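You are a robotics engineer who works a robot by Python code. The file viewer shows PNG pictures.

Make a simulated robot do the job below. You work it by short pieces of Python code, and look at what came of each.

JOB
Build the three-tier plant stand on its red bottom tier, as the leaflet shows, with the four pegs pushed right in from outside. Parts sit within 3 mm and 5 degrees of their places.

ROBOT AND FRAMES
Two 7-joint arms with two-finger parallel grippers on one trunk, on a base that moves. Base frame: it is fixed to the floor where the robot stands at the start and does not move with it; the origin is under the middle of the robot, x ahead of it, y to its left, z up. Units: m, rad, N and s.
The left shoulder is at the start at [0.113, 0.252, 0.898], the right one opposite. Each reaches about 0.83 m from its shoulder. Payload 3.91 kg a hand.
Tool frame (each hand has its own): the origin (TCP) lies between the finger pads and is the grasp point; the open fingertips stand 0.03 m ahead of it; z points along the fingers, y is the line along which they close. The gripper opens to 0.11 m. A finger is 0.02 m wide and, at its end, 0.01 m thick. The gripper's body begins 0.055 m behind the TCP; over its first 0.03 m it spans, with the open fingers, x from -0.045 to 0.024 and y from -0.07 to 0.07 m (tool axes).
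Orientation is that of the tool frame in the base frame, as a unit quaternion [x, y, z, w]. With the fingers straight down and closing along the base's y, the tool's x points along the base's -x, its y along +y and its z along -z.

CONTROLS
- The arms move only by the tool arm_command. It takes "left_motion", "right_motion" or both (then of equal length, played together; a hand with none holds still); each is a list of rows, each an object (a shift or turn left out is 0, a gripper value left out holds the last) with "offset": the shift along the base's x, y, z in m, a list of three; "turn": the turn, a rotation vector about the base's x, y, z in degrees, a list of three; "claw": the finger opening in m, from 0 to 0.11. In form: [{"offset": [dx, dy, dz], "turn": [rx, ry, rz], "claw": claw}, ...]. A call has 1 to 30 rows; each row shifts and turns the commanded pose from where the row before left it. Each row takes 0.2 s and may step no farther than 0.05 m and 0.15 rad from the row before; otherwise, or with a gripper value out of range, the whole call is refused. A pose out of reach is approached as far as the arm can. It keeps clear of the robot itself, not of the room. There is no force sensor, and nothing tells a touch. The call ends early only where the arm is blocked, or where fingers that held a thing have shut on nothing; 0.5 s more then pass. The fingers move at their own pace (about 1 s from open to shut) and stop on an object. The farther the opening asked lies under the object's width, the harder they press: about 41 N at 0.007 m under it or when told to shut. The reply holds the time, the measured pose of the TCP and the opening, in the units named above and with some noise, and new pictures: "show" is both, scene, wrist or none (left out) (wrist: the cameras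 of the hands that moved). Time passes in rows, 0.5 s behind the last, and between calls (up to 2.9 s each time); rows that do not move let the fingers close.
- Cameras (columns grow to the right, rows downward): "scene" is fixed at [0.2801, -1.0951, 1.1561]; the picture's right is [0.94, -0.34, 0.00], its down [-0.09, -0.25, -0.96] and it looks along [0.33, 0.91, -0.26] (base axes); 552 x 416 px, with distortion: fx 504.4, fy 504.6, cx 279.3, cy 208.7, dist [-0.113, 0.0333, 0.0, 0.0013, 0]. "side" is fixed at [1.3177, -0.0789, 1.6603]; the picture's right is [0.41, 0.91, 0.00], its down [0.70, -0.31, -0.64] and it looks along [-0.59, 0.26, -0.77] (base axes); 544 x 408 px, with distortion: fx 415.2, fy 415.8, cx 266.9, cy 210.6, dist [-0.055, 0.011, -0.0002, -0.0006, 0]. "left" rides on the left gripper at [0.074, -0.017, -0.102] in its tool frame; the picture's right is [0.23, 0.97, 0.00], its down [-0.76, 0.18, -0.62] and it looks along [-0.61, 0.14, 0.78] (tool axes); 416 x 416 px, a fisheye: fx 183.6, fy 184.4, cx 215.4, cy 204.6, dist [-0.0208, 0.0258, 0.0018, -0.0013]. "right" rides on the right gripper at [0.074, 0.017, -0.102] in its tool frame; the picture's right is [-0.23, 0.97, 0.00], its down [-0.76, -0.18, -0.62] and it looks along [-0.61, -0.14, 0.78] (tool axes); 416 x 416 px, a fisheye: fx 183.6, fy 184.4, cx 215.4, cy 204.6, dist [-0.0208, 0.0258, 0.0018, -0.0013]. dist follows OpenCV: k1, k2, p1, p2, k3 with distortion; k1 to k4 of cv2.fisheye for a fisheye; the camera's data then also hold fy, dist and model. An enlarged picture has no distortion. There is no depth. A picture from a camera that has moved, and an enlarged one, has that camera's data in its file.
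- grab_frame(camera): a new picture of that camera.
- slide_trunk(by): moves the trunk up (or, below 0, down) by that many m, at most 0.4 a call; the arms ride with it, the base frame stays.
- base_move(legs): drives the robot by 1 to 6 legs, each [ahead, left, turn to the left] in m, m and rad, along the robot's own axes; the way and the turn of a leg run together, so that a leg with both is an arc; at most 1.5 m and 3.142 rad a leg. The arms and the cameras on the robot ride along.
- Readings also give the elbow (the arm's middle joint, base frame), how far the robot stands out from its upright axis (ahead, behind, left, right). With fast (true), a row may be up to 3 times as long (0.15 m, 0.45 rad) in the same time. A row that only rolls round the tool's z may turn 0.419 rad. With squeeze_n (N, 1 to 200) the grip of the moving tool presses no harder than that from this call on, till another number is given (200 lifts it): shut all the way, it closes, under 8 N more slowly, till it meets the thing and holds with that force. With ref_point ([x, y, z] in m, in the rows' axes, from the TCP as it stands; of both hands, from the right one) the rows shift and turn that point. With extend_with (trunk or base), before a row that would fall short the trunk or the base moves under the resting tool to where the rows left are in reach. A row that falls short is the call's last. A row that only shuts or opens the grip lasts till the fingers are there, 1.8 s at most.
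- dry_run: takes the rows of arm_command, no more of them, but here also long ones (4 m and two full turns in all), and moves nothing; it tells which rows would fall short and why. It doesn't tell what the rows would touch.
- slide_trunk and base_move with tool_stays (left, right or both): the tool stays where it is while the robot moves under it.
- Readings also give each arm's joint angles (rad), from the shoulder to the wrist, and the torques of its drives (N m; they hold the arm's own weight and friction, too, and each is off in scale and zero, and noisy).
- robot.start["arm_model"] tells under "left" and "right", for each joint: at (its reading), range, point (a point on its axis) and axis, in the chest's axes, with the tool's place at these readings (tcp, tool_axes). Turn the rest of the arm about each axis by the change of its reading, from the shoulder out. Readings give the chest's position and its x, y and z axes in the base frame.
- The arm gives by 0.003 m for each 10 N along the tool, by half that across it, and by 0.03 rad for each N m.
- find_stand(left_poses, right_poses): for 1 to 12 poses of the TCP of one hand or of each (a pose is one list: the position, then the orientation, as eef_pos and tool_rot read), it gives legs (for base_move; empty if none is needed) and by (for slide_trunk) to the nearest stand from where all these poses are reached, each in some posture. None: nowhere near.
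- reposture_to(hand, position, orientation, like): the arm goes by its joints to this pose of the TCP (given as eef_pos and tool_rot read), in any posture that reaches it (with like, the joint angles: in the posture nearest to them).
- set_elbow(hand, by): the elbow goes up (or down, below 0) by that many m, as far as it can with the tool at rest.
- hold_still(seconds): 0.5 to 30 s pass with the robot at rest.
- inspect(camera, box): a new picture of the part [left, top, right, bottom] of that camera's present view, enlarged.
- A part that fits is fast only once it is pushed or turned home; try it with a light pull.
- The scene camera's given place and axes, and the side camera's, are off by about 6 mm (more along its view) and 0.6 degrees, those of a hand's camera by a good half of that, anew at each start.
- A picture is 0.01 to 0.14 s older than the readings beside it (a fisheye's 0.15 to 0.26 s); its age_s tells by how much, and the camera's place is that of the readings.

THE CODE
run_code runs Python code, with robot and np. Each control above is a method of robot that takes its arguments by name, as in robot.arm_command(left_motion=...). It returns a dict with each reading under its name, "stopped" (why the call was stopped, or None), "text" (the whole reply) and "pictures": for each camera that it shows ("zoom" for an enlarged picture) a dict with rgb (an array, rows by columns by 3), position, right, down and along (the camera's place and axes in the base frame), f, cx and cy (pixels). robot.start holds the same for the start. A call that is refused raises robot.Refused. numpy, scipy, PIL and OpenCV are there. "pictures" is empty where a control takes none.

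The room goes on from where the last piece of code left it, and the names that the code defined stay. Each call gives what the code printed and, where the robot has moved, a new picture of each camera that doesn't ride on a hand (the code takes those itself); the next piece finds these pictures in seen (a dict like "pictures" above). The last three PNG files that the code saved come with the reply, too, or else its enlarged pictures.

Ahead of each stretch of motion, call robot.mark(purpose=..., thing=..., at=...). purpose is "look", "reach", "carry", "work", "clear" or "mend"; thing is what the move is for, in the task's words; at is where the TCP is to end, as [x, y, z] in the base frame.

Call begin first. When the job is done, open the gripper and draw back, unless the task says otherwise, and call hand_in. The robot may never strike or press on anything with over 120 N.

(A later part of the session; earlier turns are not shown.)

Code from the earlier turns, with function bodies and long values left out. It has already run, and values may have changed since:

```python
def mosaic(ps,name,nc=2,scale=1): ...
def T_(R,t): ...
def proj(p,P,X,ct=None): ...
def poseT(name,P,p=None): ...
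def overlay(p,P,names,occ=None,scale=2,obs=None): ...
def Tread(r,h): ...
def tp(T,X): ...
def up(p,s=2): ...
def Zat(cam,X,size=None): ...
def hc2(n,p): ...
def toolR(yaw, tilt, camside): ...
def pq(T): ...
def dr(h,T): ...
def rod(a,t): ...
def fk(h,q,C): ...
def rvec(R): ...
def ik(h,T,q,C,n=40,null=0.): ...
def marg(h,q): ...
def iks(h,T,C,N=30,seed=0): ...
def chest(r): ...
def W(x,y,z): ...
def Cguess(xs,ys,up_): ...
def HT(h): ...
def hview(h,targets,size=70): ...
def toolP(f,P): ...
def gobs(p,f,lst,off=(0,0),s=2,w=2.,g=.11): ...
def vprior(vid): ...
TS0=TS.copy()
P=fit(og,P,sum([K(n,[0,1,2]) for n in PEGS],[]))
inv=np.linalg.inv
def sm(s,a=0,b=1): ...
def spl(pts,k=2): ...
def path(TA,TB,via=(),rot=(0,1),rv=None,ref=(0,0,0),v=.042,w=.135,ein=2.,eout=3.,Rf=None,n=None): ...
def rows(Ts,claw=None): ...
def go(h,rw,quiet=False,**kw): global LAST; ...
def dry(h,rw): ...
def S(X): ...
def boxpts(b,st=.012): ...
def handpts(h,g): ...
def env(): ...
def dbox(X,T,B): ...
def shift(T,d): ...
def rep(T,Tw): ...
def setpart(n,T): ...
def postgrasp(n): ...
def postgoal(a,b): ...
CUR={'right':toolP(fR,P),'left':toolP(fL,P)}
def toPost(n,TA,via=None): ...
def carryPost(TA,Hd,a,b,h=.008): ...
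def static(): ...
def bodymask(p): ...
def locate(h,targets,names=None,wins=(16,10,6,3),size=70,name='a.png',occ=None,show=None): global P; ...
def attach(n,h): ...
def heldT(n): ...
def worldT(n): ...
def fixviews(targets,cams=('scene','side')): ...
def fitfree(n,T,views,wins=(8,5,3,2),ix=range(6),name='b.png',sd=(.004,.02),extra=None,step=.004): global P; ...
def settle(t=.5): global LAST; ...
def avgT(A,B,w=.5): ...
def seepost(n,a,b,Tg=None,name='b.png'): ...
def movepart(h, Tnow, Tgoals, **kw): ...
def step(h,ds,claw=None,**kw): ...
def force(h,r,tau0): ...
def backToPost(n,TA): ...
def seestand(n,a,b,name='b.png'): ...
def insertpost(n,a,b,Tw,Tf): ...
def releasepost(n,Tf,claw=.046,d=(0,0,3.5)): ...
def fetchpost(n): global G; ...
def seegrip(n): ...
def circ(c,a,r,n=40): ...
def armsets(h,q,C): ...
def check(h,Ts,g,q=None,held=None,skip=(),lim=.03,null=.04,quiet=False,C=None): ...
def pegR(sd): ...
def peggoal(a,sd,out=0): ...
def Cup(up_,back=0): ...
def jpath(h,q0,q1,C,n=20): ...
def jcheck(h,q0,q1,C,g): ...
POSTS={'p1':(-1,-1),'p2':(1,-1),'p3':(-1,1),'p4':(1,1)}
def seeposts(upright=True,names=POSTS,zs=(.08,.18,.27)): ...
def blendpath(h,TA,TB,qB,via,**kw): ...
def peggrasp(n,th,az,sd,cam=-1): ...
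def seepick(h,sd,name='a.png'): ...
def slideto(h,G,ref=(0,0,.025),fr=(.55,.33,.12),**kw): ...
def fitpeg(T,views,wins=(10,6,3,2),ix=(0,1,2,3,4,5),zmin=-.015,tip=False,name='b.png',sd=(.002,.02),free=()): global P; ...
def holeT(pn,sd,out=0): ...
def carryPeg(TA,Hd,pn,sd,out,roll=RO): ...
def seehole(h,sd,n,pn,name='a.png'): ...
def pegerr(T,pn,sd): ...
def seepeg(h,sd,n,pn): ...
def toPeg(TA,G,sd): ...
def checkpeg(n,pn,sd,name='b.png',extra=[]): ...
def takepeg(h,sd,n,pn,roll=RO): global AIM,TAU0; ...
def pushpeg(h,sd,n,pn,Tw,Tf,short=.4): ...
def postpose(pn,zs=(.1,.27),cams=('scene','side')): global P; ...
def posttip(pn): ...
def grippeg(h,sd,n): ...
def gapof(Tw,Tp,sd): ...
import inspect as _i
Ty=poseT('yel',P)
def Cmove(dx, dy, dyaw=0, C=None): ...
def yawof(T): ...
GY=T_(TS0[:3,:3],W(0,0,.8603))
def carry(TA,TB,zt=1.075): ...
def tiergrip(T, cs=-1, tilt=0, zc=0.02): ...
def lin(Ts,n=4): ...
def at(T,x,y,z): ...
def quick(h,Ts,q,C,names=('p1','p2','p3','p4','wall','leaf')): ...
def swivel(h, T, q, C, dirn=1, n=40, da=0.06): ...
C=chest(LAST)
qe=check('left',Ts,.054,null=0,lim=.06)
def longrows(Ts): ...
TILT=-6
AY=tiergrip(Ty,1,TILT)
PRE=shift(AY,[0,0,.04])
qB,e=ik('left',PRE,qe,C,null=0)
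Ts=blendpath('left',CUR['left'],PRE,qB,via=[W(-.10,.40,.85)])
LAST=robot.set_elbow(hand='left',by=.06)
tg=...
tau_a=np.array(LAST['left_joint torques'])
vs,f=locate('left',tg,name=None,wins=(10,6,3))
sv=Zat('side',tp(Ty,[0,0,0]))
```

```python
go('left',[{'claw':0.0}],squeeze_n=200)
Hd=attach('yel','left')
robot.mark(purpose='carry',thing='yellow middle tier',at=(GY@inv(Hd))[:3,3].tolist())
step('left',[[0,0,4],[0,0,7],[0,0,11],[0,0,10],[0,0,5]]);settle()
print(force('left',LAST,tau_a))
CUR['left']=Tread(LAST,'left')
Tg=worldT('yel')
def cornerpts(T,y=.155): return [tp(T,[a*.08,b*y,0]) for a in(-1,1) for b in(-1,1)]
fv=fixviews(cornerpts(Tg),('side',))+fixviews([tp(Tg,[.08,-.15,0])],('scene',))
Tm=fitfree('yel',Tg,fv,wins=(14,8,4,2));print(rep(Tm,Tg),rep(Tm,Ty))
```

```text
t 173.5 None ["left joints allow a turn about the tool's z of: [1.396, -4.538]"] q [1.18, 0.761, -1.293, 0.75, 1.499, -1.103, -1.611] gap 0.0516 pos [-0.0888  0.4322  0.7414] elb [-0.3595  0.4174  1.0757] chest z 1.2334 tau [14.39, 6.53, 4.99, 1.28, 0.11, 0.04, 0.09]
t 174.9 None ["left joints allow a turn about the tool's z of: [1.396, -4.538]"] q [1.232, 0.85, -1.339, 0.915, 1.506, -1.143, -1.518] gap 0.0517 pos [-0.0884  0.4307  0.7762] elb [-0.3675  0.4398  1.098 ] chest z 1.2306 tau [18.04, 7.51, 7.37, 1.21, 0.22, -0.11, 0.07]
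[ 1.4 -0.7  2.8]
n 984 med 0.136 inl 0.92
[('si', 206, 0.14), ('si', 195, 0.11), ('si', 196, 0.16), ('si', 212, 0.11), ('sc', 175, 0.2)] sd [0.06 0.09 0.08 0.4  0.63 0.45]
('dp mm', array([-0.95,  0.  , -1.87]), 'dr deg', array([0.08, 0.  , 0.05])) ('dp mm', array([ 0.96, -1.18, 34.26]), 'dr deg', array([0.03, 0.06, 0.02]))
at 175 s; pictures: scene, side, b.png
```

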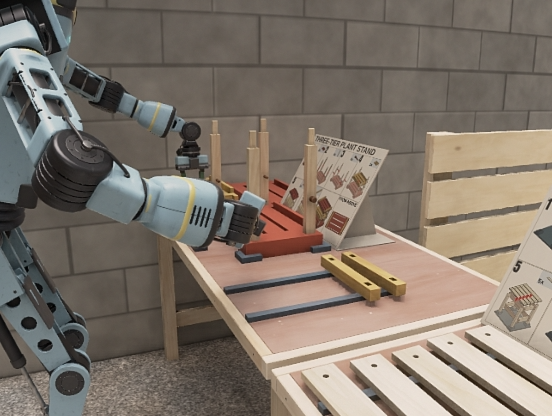

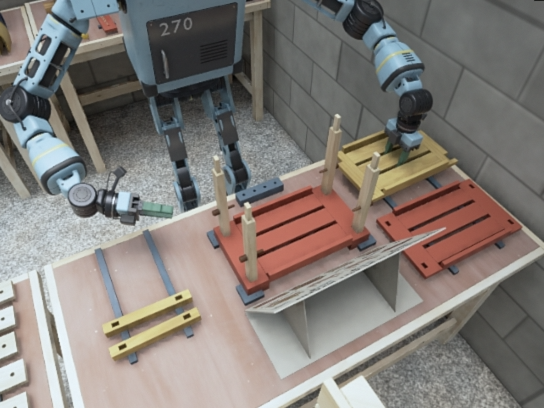

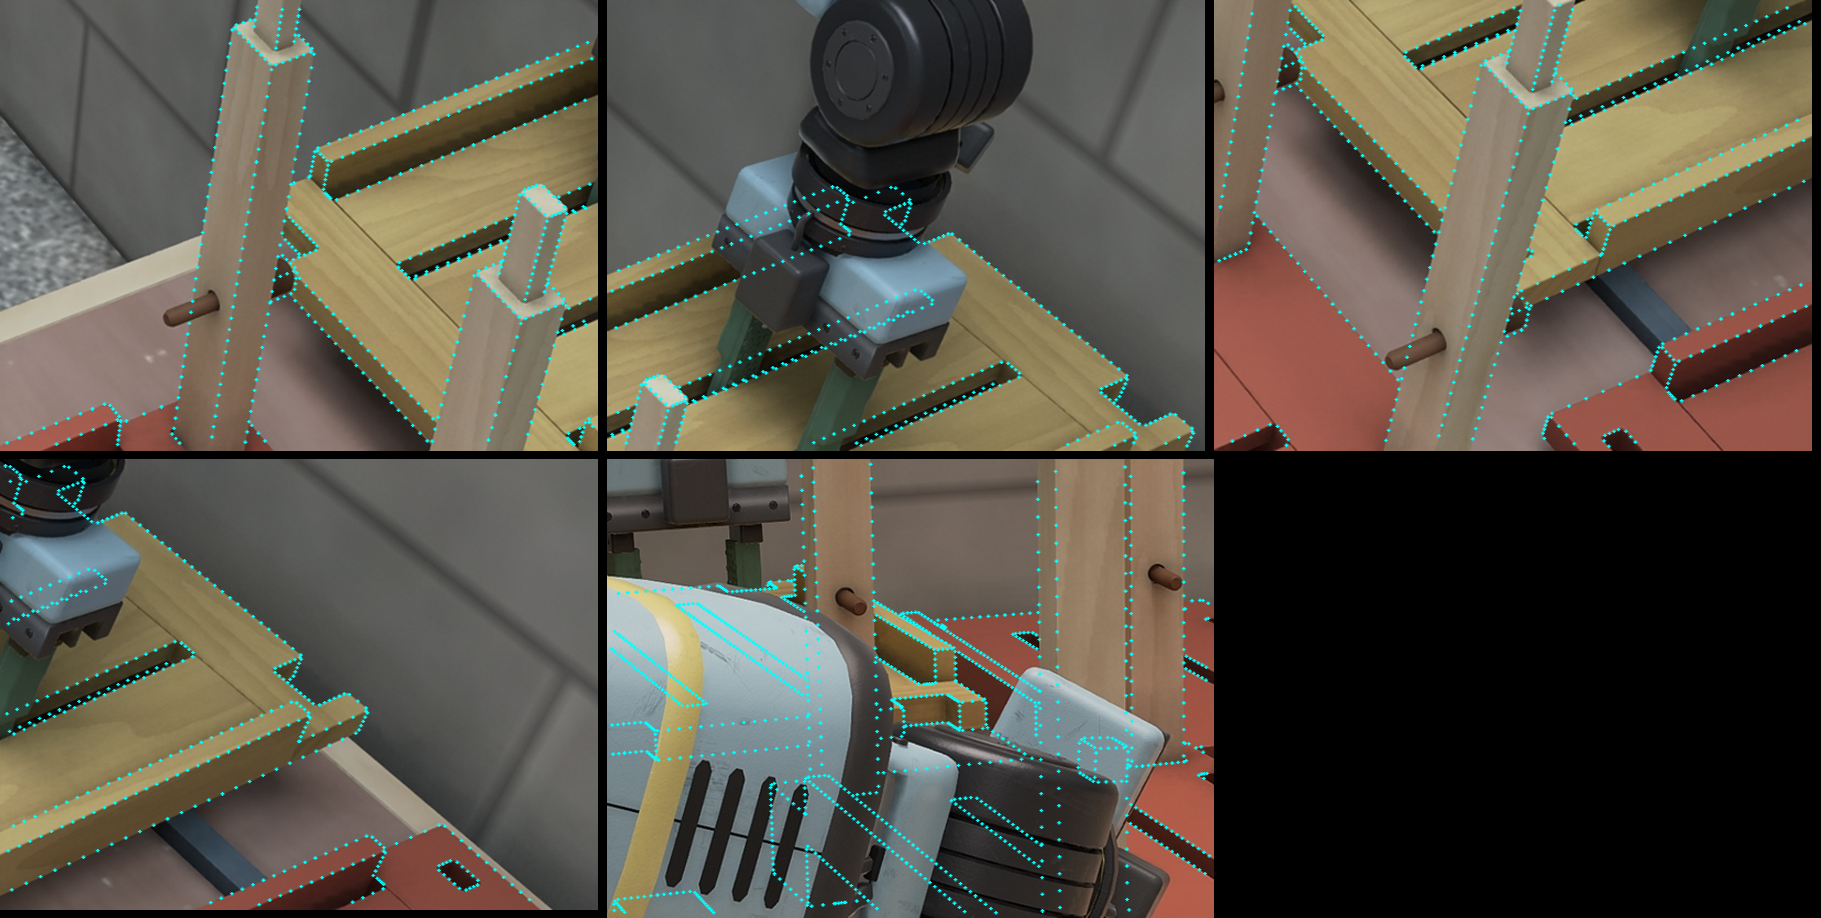

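```python
Hd=inv(CUR['left'])@Tm;setpart('yel',Tm);attach('yel','left')
pc=np.mean([S(poseT(n,P)[:3,3]) for n in POSTS],0);print(pc,[np.round(S(poseT(n,P)[:3,3])*1000,2) for n in POSTS])
GY=T_(TS0[:3,:3],W(pc[0],pc[1],.860))
B=at(GY,pc[0],pc[1],1.012)
Tp_=path(Tm,B,via=[W(-.075,.425,.88),W(-.04,.405,1.01),W(-.015,.35,1.058),W(0,.2,1.066),W(0,.06,1.064),W(pc[0],.012,1.056),W(pc[0],pc[1],1.036)],v=.032,ein=3,eout=5,rot=(0,.6))
Ts=[T@inv(Hd) for T in Tp_]
print(np.round([S(T[:3,3]) for T in Tp_],4))
check('left',Ts,.052,null=0,held=('yel',Hd),lim=.04);print(robot.dry_run(left_motion=rows(Ts))['text'])
```

```text
[0.0002 0.0002 0.7106] [array([ -79.68, -165.47,  710.65]), array([  80.49, -164.51,  710.66]), array([-79.64, 165.3 , 710.43]), array([ 79.48, 165.47, 710.48])]
[[-0.0891  0.4291  0.7602]
 [-0.0878  0.4287  0.7704]
 [-0.0853  0.4279  0.7908]
 [-0.0812  0.4264  0.8213]
 [-0.0765  0.4246  0.8517]
 [-0.0713  0.4222  0.8821]
 [-0.0654  0.4193  0.9122]
 [-0.0583  0.4155  0.942 ]
 [-0.0502  0.4099  0.9712]
 [-0.0414  0.4008  0.9993]
 [-0.0319  0.3863  1.0247]
 [-0.0225  0.3638  1.0432]
 [-0.0158  0.3356  1.0537]
 [-0.011   0.3057  1.0593]
 [-0.0075  0.2752  1.062 ]
 [-0.0047  0.2445  1.0634]
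 [-0.0026  0.2137  1.0645]
 [-0.001   0.1829  1.0651]
 [-0.0002  0.1521  1.0652]
 [ 0.      0.1212  1.0649]
 [ 0.      0.0904  1.0641]
 [ 0.      0.0596  1.0625]
 [ 0.0001  0.029   1.0586]
 [ 0.0002  0.0073  1.0478]
 [ 0.0002  0.0013  1.0305]
 [ 0.0002  0.0003  1.0182]
 [ 0.0002  0.0002  1.012 ]]
26 rows; margin 0.29 (14, 6) err 0.0002 q [ 1.73  0.09 -1.35  0.83  1.42 -1.58 -0.82] elbow [-0.24  0.21  1.2 ] {'held-p3': (5, 24), 'held-p4': (5, 24), 'held-p1': (7, 26), 'held-p2': (6, 26)}
every row is in reach
at 175 s; pictures: scene, side
```

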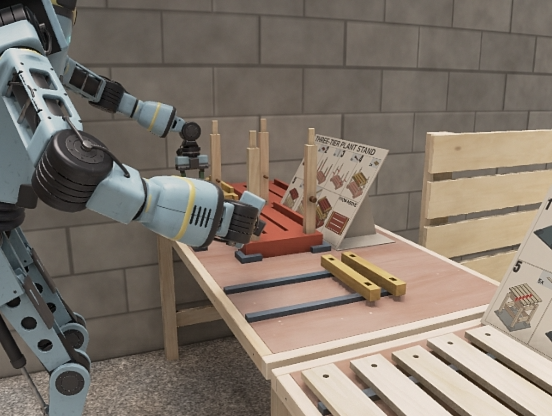

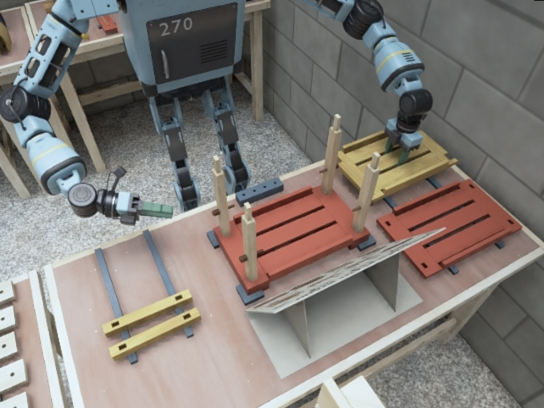

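```python
B=at(GY,pc[0],pc[1],1.046)
Tp_=path(Tm,B,via=[W(-.075,.425,.88),W(-.04,.405,1.01),W(-.015,.35,1.058),W(0,.2,1.066),W(0,.05,1.06)],v=.032,ein=3,eout=5,rot=(0,.6))
Ts=[T@inv(Hd) for T in Tp_];check('left',Ts,.052,null=0,held=('yel',Hd),lim=.04)
go('left',rows(Ts));CUR['left']=Ts[-1];settle()
import cv2
def armmask(p):
    # hide the arms (as spheres) where they stand in front of the work
    m=np.zeros(p['rgb'].shape[:2],np.uint8);cp=np.array(p['position'])
    for h in('left','right'):
        q=np.array(LAST[h+'_joint angles']);s_,ps=armsets(h,q,chest(LAST));F=fk(h,q,chest(LAST))[0]
        X,r=s_['fore'];t=np.linspace(0,len(X)-1,25);X=np.stack([np.interp(t,range(len(X)),X[:,i]) for i in range(3)],1);r=np.interp(t,range(len(r)),r)
        X=np.r_[X,[tp(F,[0,0,z]) for z in(-.19,-.16,-.13)]];r=np.r_[r,.055,.048,.048]
        for x,rr in zip(X,r):
            d=np.linalg.norm(x-cp)
            if (x-cp)@np.array(p['along'])<.8*d: continue
            c=proj(p,P,x);cv2.circle(m,(int(c[0]),int(c[1])),int(p['f']*rr/d*1.03),1,-1)
    return m>0
def seetier(n,G,Tg=None,wins=(14,8,4,2),name='b.png'):
    Tg=worldT(n) if Tg is None else Tg
    fv=fixviews(cornerpts(Tg),('side','scene'))
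    for p in fv: p['mask']=p['mask']|armmask(p)
    Tm=fitfree(n,Tg,fv,wins=wins,name=name)
    print('vs goal',rep(Tm,G))
    for pn,(a,b) in POSTS.items(): print(pn,'corner - post',np.round((S(tp(Tm,[np.sign(a)*.08,np.sign(b)*.165,-.016]))-S(tp(poseT(pn,P),[0,0,.27])))*1000,2))
    return Tm,fv
Tm,fv=seetier('yel',B)
```

```text
25 rows; margin 0.29 (14, 6) err 0.0002 q [ 1.78  0.08 -1.33  0.82  1.44 -1.64 -0.82] elbow [-0.24  0.21  1.22] {'held-p3': (10, 24), 'held-p4': (10, 24), 'held-p1': (11, 25), 'held-p2': (10, 25)}
t 180.9 None ["left joints allow a turn about the tool's z of: [2.094, -3.84]"] q [1.77, 0.086, -1.304, 0.836, 1.417, -1.644, -0.812] gap 0.0517 pos [-0.      0.0032  1.0619] elb [-0.2462  0.2067  1.2126] chest z 1.231 tau [24.32, -0.27, 7.4, 2.82, 0.17, 0.2, 0.11]
n 2035 med 0.307 inl 0.96
[('si', 169, 0.28), ('si', 104, 0.15), ('si', 169, 0.22), ('si', 150, 0.23), ('sc', 442, 0.33), ('sc', 275, 0.43), ('sc', 278, 0.37), ('sc', 448, 0.31)] sd [0.04 0.04 0.02 0.17 0.25 0.29]
vs goal ('dp mm', array([0.04, 0.45, 0.67]), 'dr deg', array([-0.08, -0.28,  0.1 ]))
p1 corner - post [ 0.25  0.95 49.86]
p2 corner - post [ 0.08  0.28 50.62]
p3 corner - post [-0.36  0.18 49.62]
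p4 corner - post [ 0.51  0.3  50.35]
at 181 s; pictures: scene, side, b.png
```

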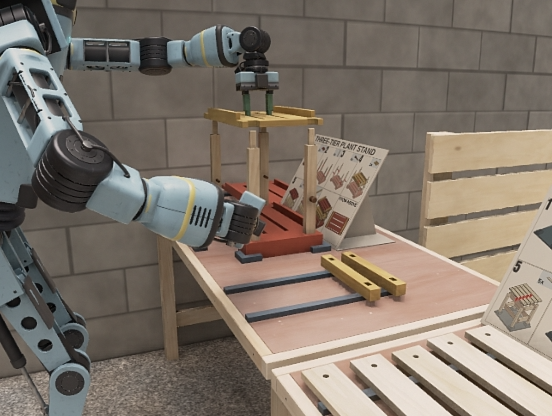

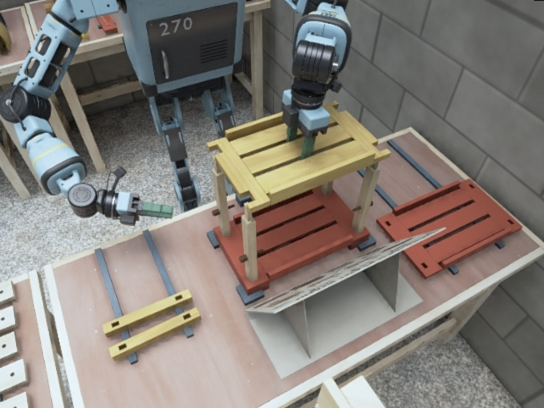

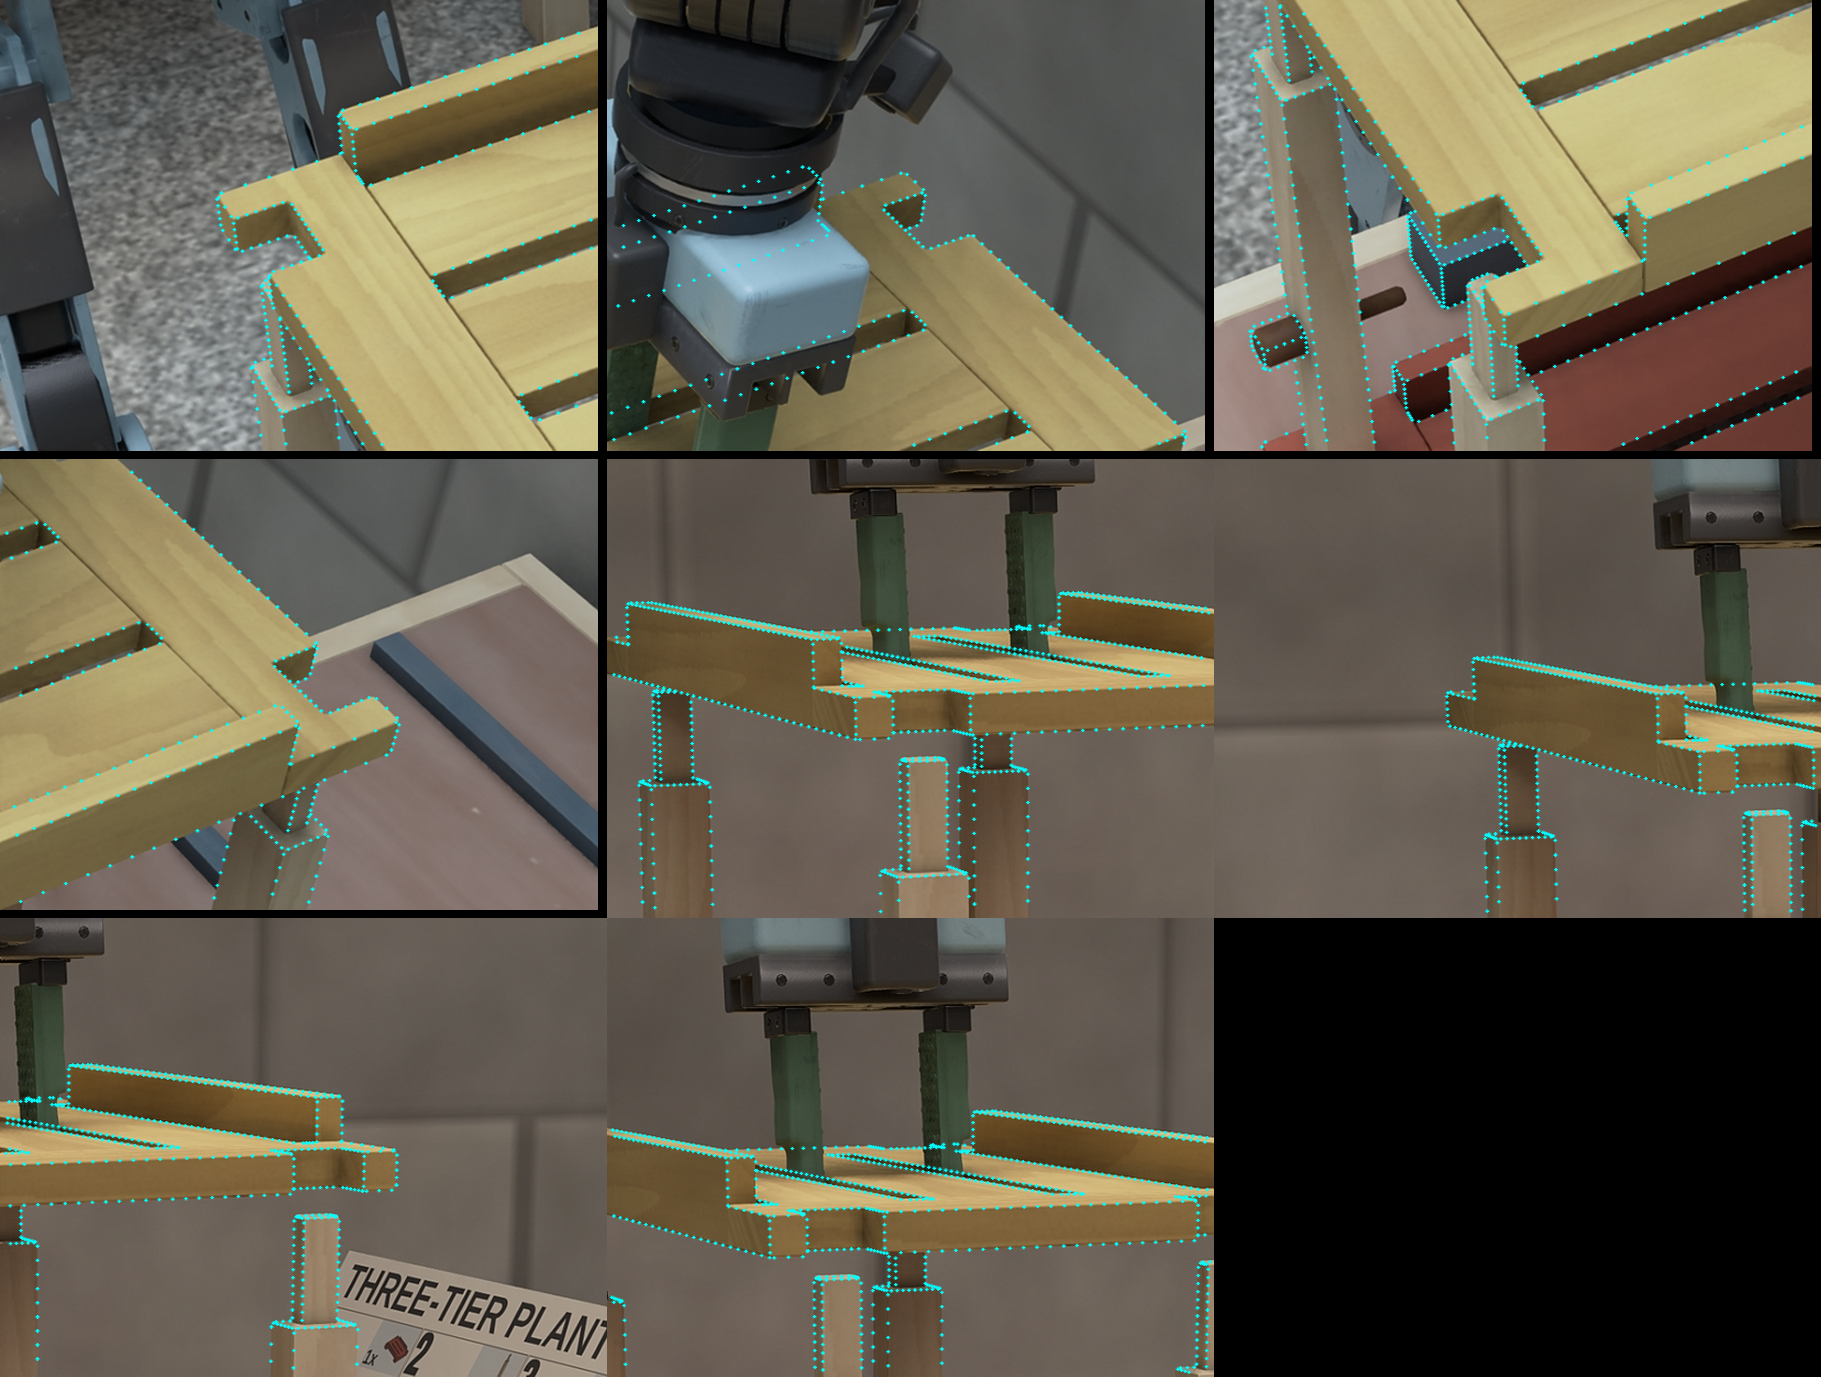

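```python
setpart('yel',Tm);Hd=attach('yel','left')
step('left',[[0,-.1,-6],[0,-.1,-12],[0,-.1,-14],[0,0,-10],[0,0,-4]]);settle()
Tm,fv=seetier('yel',B);tau_b=np.array(LAST['left_joint torques'])
```

```text
t 182.6 None ["left joints allow a turn about the tool's z of: [2.094, -3.84]"] q [1.71, 0.093, -1.353, 0.84, 1.412, -1.564, -0.817] gap 0.0517 pos [0.0004 0.0019 1.0173] elb [-0.2479  0.2079  1.1908] chest z 1.2309 tau [24.12, -0.78, 7.29, 2.35, 0.18, 0.26, 0.07]
n 2016 med 0.276 inl 0.95
[('si', 166, 0.25), ('si', 77, 0.25), ('si', 162, 0.18), ('si', 147, 0.15), ('sc', 456, 0.29), ('sc', 289, 0.34), ('sc', 261, 0.34), ('sc', 458, 0.31)] sd [0.04 0.04 0.02 0.17 0.26 0.29]
vs goal ('dp mm', array([ -0.09,   0.09, -44.68]), 'dr deg', array([-0.1 , -0.28,  0.12]))
p1 corner - post [0.16 0.56 4.56]
p2 corner - post [-0.01 -0.06  5.33]
p3 corner - post [-0.54 -0.21  4.22]
p4 corner - post [ 0.33 -0.05  4.95]
at 183 s; pictures: scene, side, b.png
```

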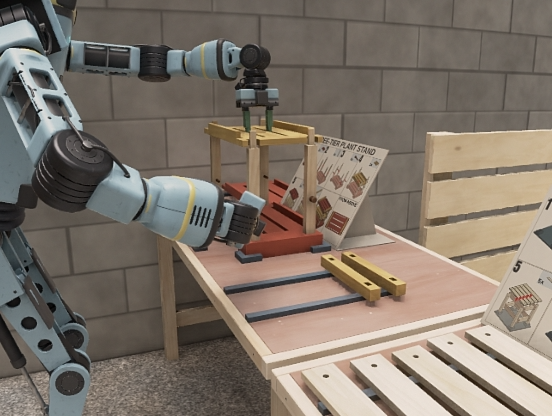

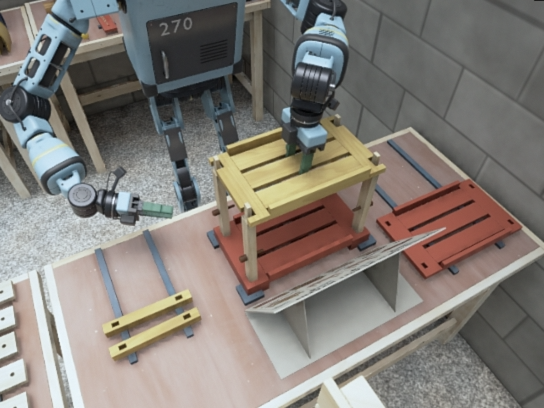

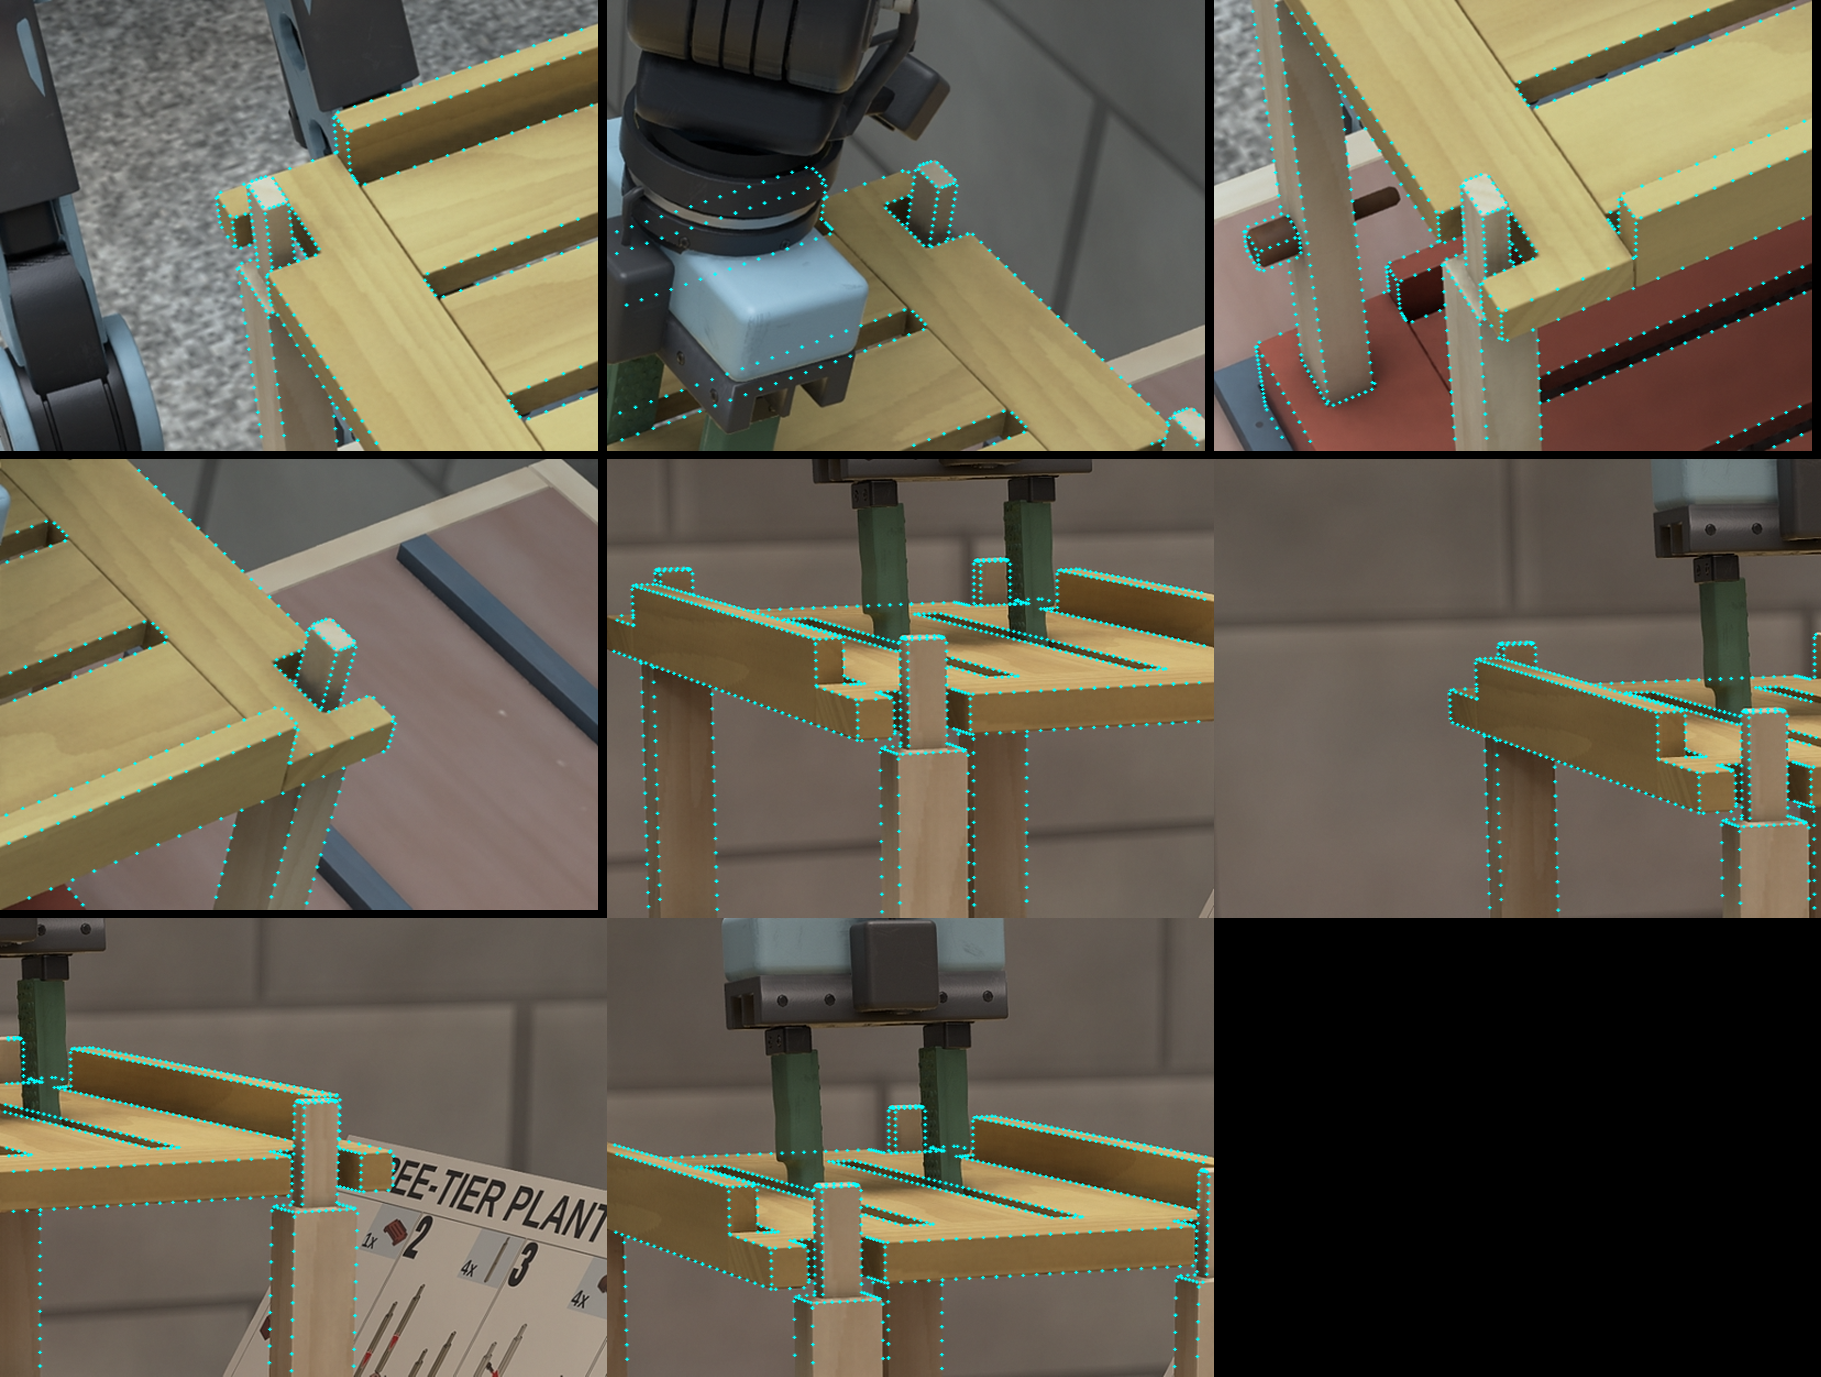

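```python
setpart('yel',Tm);Hd=attach('yel','left')
step('left',[[0,0,-3],[0,0,-3],[0,0,-3],[0,0,-3]]);settle()
print(force('left',LAST,tau_b))
Tm,fv=seetier('yel',B)
```

```text
t 184.2 None ["left joints allow a turn about the tool's z of: [2.094, -3.84]"] q [1.691, 0.091, -1.356, 0.836, 1.401, -1.548, -0.82] gap 0.0517 pos [0.0001 0.0024 1.0052] elb [-0.2473  0.2079  1.1858] chest z 1.2309 tau [24.12, -1.2, 7.17, 2.18, 0.12, 0.2, 0.03]
[0.  0.2 0.1]
n 1935 med 0.277 inl 0.97
[('si', 163, 0.21), ('si', 80, 0.43), ('si', 160, 0.21), ('si', 149, 0.16), ('sc', 438, 0.3), ('sc', 268, 0.33), ('sc', 239, 0.3), ('sc', 438, 0.29)] sd [0.04 0.05 0.02 0.18 0.26 0.3 ]
vs goal ('dp mm', array([ -0.34,   0.21, -56.92]), 'dr deg', array([-0.1 , -0.28,  0.11]))
p1 corner - post [-0.1   0.69 -7.67]
p2 corner - post [-0.27  0.05 -6.91]
p3 corner - post [-0.77 -0.08 -8.02]
p4 corner - post [ 0.1   0.06 -7.3 ]
at 185 s; pictures: scene, side, b.png
```

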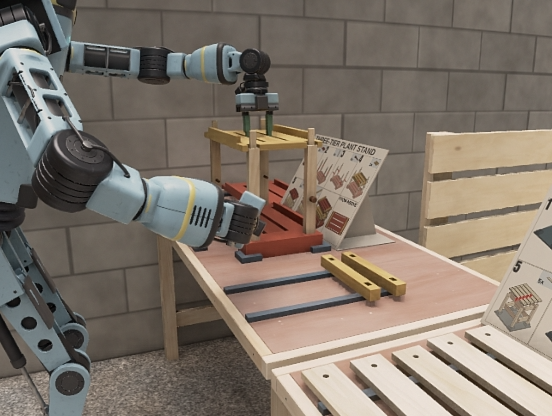

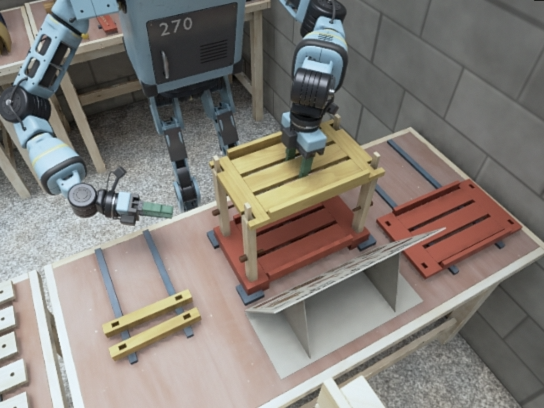

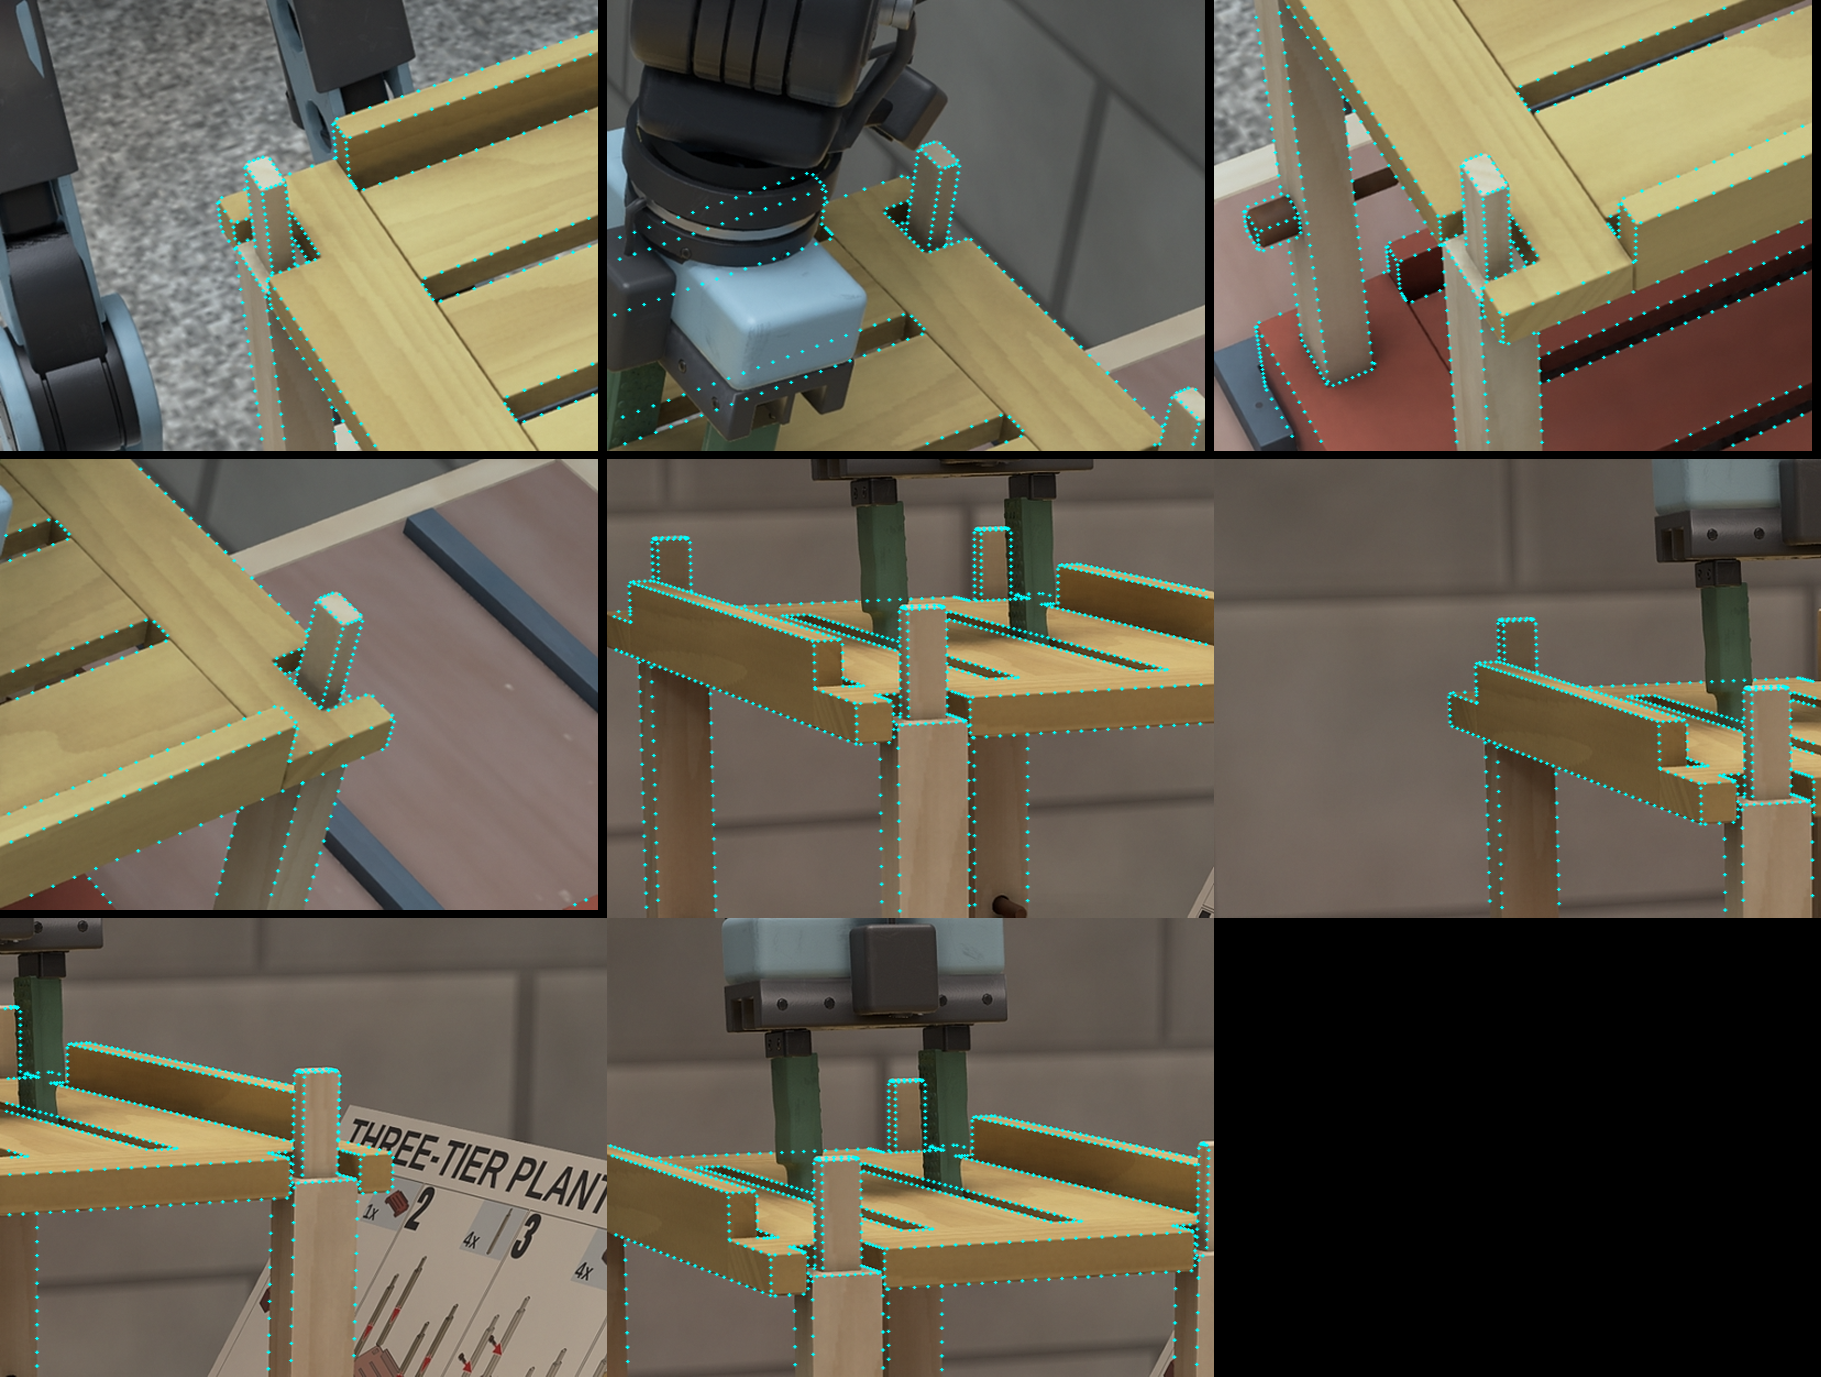

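```python
setpart('yel',Tm);Hd=attach('yel','left')
Ts=path(CUR['left'],shift(CUR['left'],[.0002,0,-.120]),v=.016,ein=2,eout=3)
check('left',Ts+[shift(Ts[-1],[0,0,-.012])],.052,null=0,held=('yel',Hd),lim=.06)
print(robot.dry_run(left_motion=rows(Ts+[shift(Ts[-1],[0,0,-.014])]))['text'])
go('left',rows(Ts));CUR['left']=Ts[-1];settle();print(force('left',LAST,tau_b))
Tm,fv=seetier('yel',GY)
```

```text
11 rows; margin 0.37 (11, 2) err 0.0002 q [ 1.52 -0.03 -1.41  0.55  1.34 -1.33 -0.98] elbow [-0.26  0.17  1.13] {'held-p1': (1, 11), 'held-p2': (0, 0), 'held-p3': (0, 0), 'held-p4': (0, 0), 'body-p3': (45, 11), 'fore-p3': (30, 11), 'held-g1': (8, 11), 'held-g2': (8, 11), 'held-g3': (8, 11), 'held-g4': (8, 11)}
every row is in reach
t 186.9 None ["left joints allow a turn about the tool's z of: [1.92, -4.014]"] q [1.518, 0.003, -1.375, 0.627, 1.311, -1.36, -0.941] gap 0.0517 pos [-0.0007  0.0031  0.8852] elb [-0.2593  0.1822  1.1271] chest z 1.2309 tau [24.36, -1.3, 5.68, 3.67, 0.09, 0.18, 0.16]
[-1.1 -0.5 -1.4]
n 1682 med 0.206 inl 0.97
[('si', 164, 0.2), ('si', 72, 0.16), ('si', 157, 0.21), ('si', 155, 0.18), ('sc', 360, 0.21), ('sc', 189, 0.21), ('sc', 223, 0.21), ('sc', 362, 0.21)] sd [0.04 0.05 0.03 0.22 0.31 0.32]
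vs goal ('dp mm', array([-0.43,  0.04,  8.4 ]), 'dr deg', array([-0.1 , -0.25,  0.12]))
p1 corner - post [  -0.17    0.51 -128.33]
p2 corner - post [  -0.34   -0.1  -127.63]
p3 corner - post [  -0.91   -0.26 -128.67]
p4 corner - post [  -0.03   -0.09 -128.01]
at 187 s; pictures: scene, side, b.png
```

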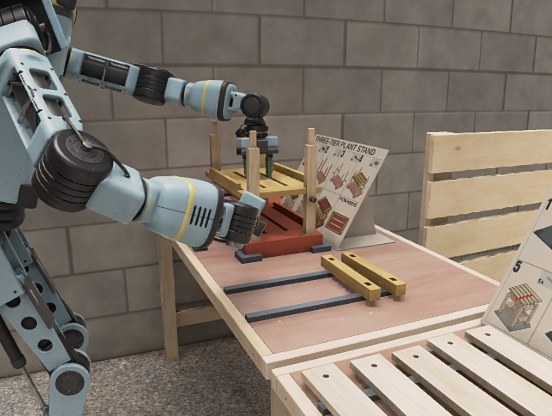

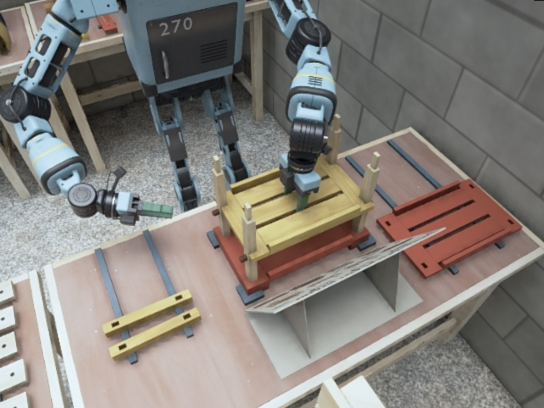

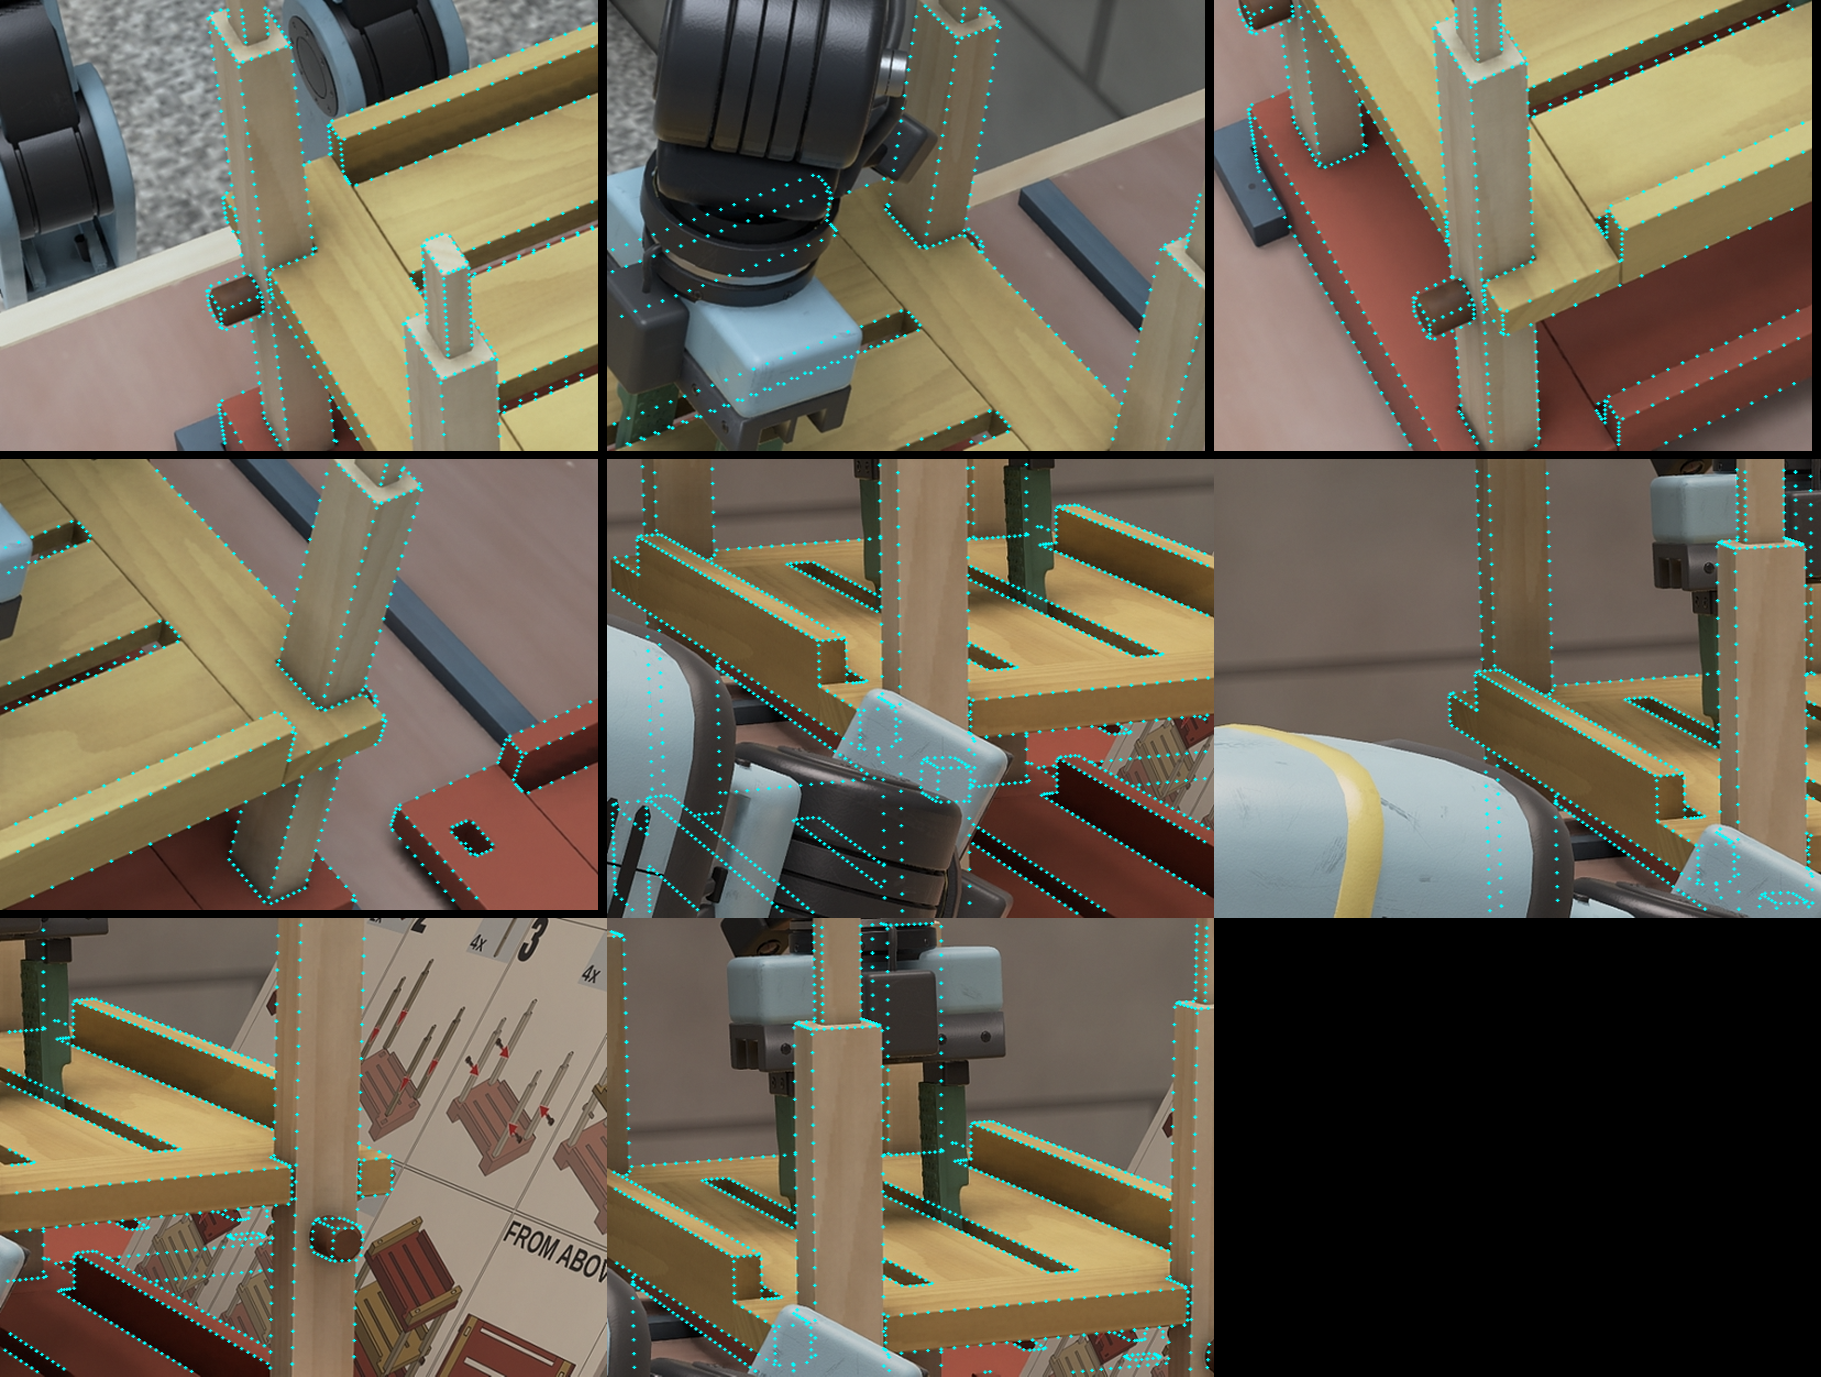

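```python
setpart('yel',Tm);Hd=attach('yel','left');tau_b=np.array(LAST['left_joint torques'])
step('left',[[.1,0,-3],[.1,0,-3.5],[0,0,-3],[0,0,-2]]);print(force('left',LAST,tau_b))
robot.mark(purpose='clear',thing='yellow middle tier',at=shift(CUR['left'],[0,0,.2])[:3,3].tolist())
go('left',[{'claw':.0533}]);print(force('left',LAST,tau_b))
setpart('yel',GY)
Tm,fv=seetier('yel',GY,Tg=shift(GY,[0,0,-.001]),wins=(8,4,2));setpart('yel',Tm)
```

```text
t 188.4 None ["left joints allow a turn about the tool's z of: [1.92, -4.014]"] q [1.506, -0.021, -1.374, 0.576, 1.306, -1.342, -0.969] gap 0.0517 pos [-0.0007  0.002   0.8738] elb [-0.2634  0.1733  1.1236] chest z 1.231 tau [21.07, -0.73, 4.98, 3.31, 0.13, 0.12, 0.14]
[-0.4  0.1 -4.2]
t 189.4 None ["left joints allow a turn about the tool's z of: [1.92, -4.014]"] q [1.504, -0.028, -1.372, 0.56, 1.304, -1.34, -0.976] gap 0.0532 pos [-0.0012  0.0027  0.8725] elb [-0.2595  0.1692  1.1247] chest z 1.2309 tau [20.84, -0.83, 4.61, 2.95, 0.08, -0.05, 0.17]
[-0.7  0.4 -4.6]
n 1597 med 0.209 inl 0.98
[('si', 155, 0.2), ('si', 62, 0.24), ('si', 155, 0.24), ('si', 155, 0.25), ('sc', 337, 0.19), ('sc', 165, 0.17), ('sc', 223, 0.22), ('sc', 345, 0.2)] sd [0.04 0.05 0.03 0.23 0.32 0.33]
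vs goal ('dp mm', array([-0.37, -0.17, -0.94]), 'dr deg', array([-0.  , -0.05,  0.06]))
p1 corner - post [  -0.33    0.4  -137.66]
p2 corner - post [  -0.5    -0.37 -137.54]
p3 corner - post [  -0.73   -0.37 -137.44]
p4 corner - post [   0.14   -0.35 -137.36]
at 189 s; pictures: scene, side, b.png
```

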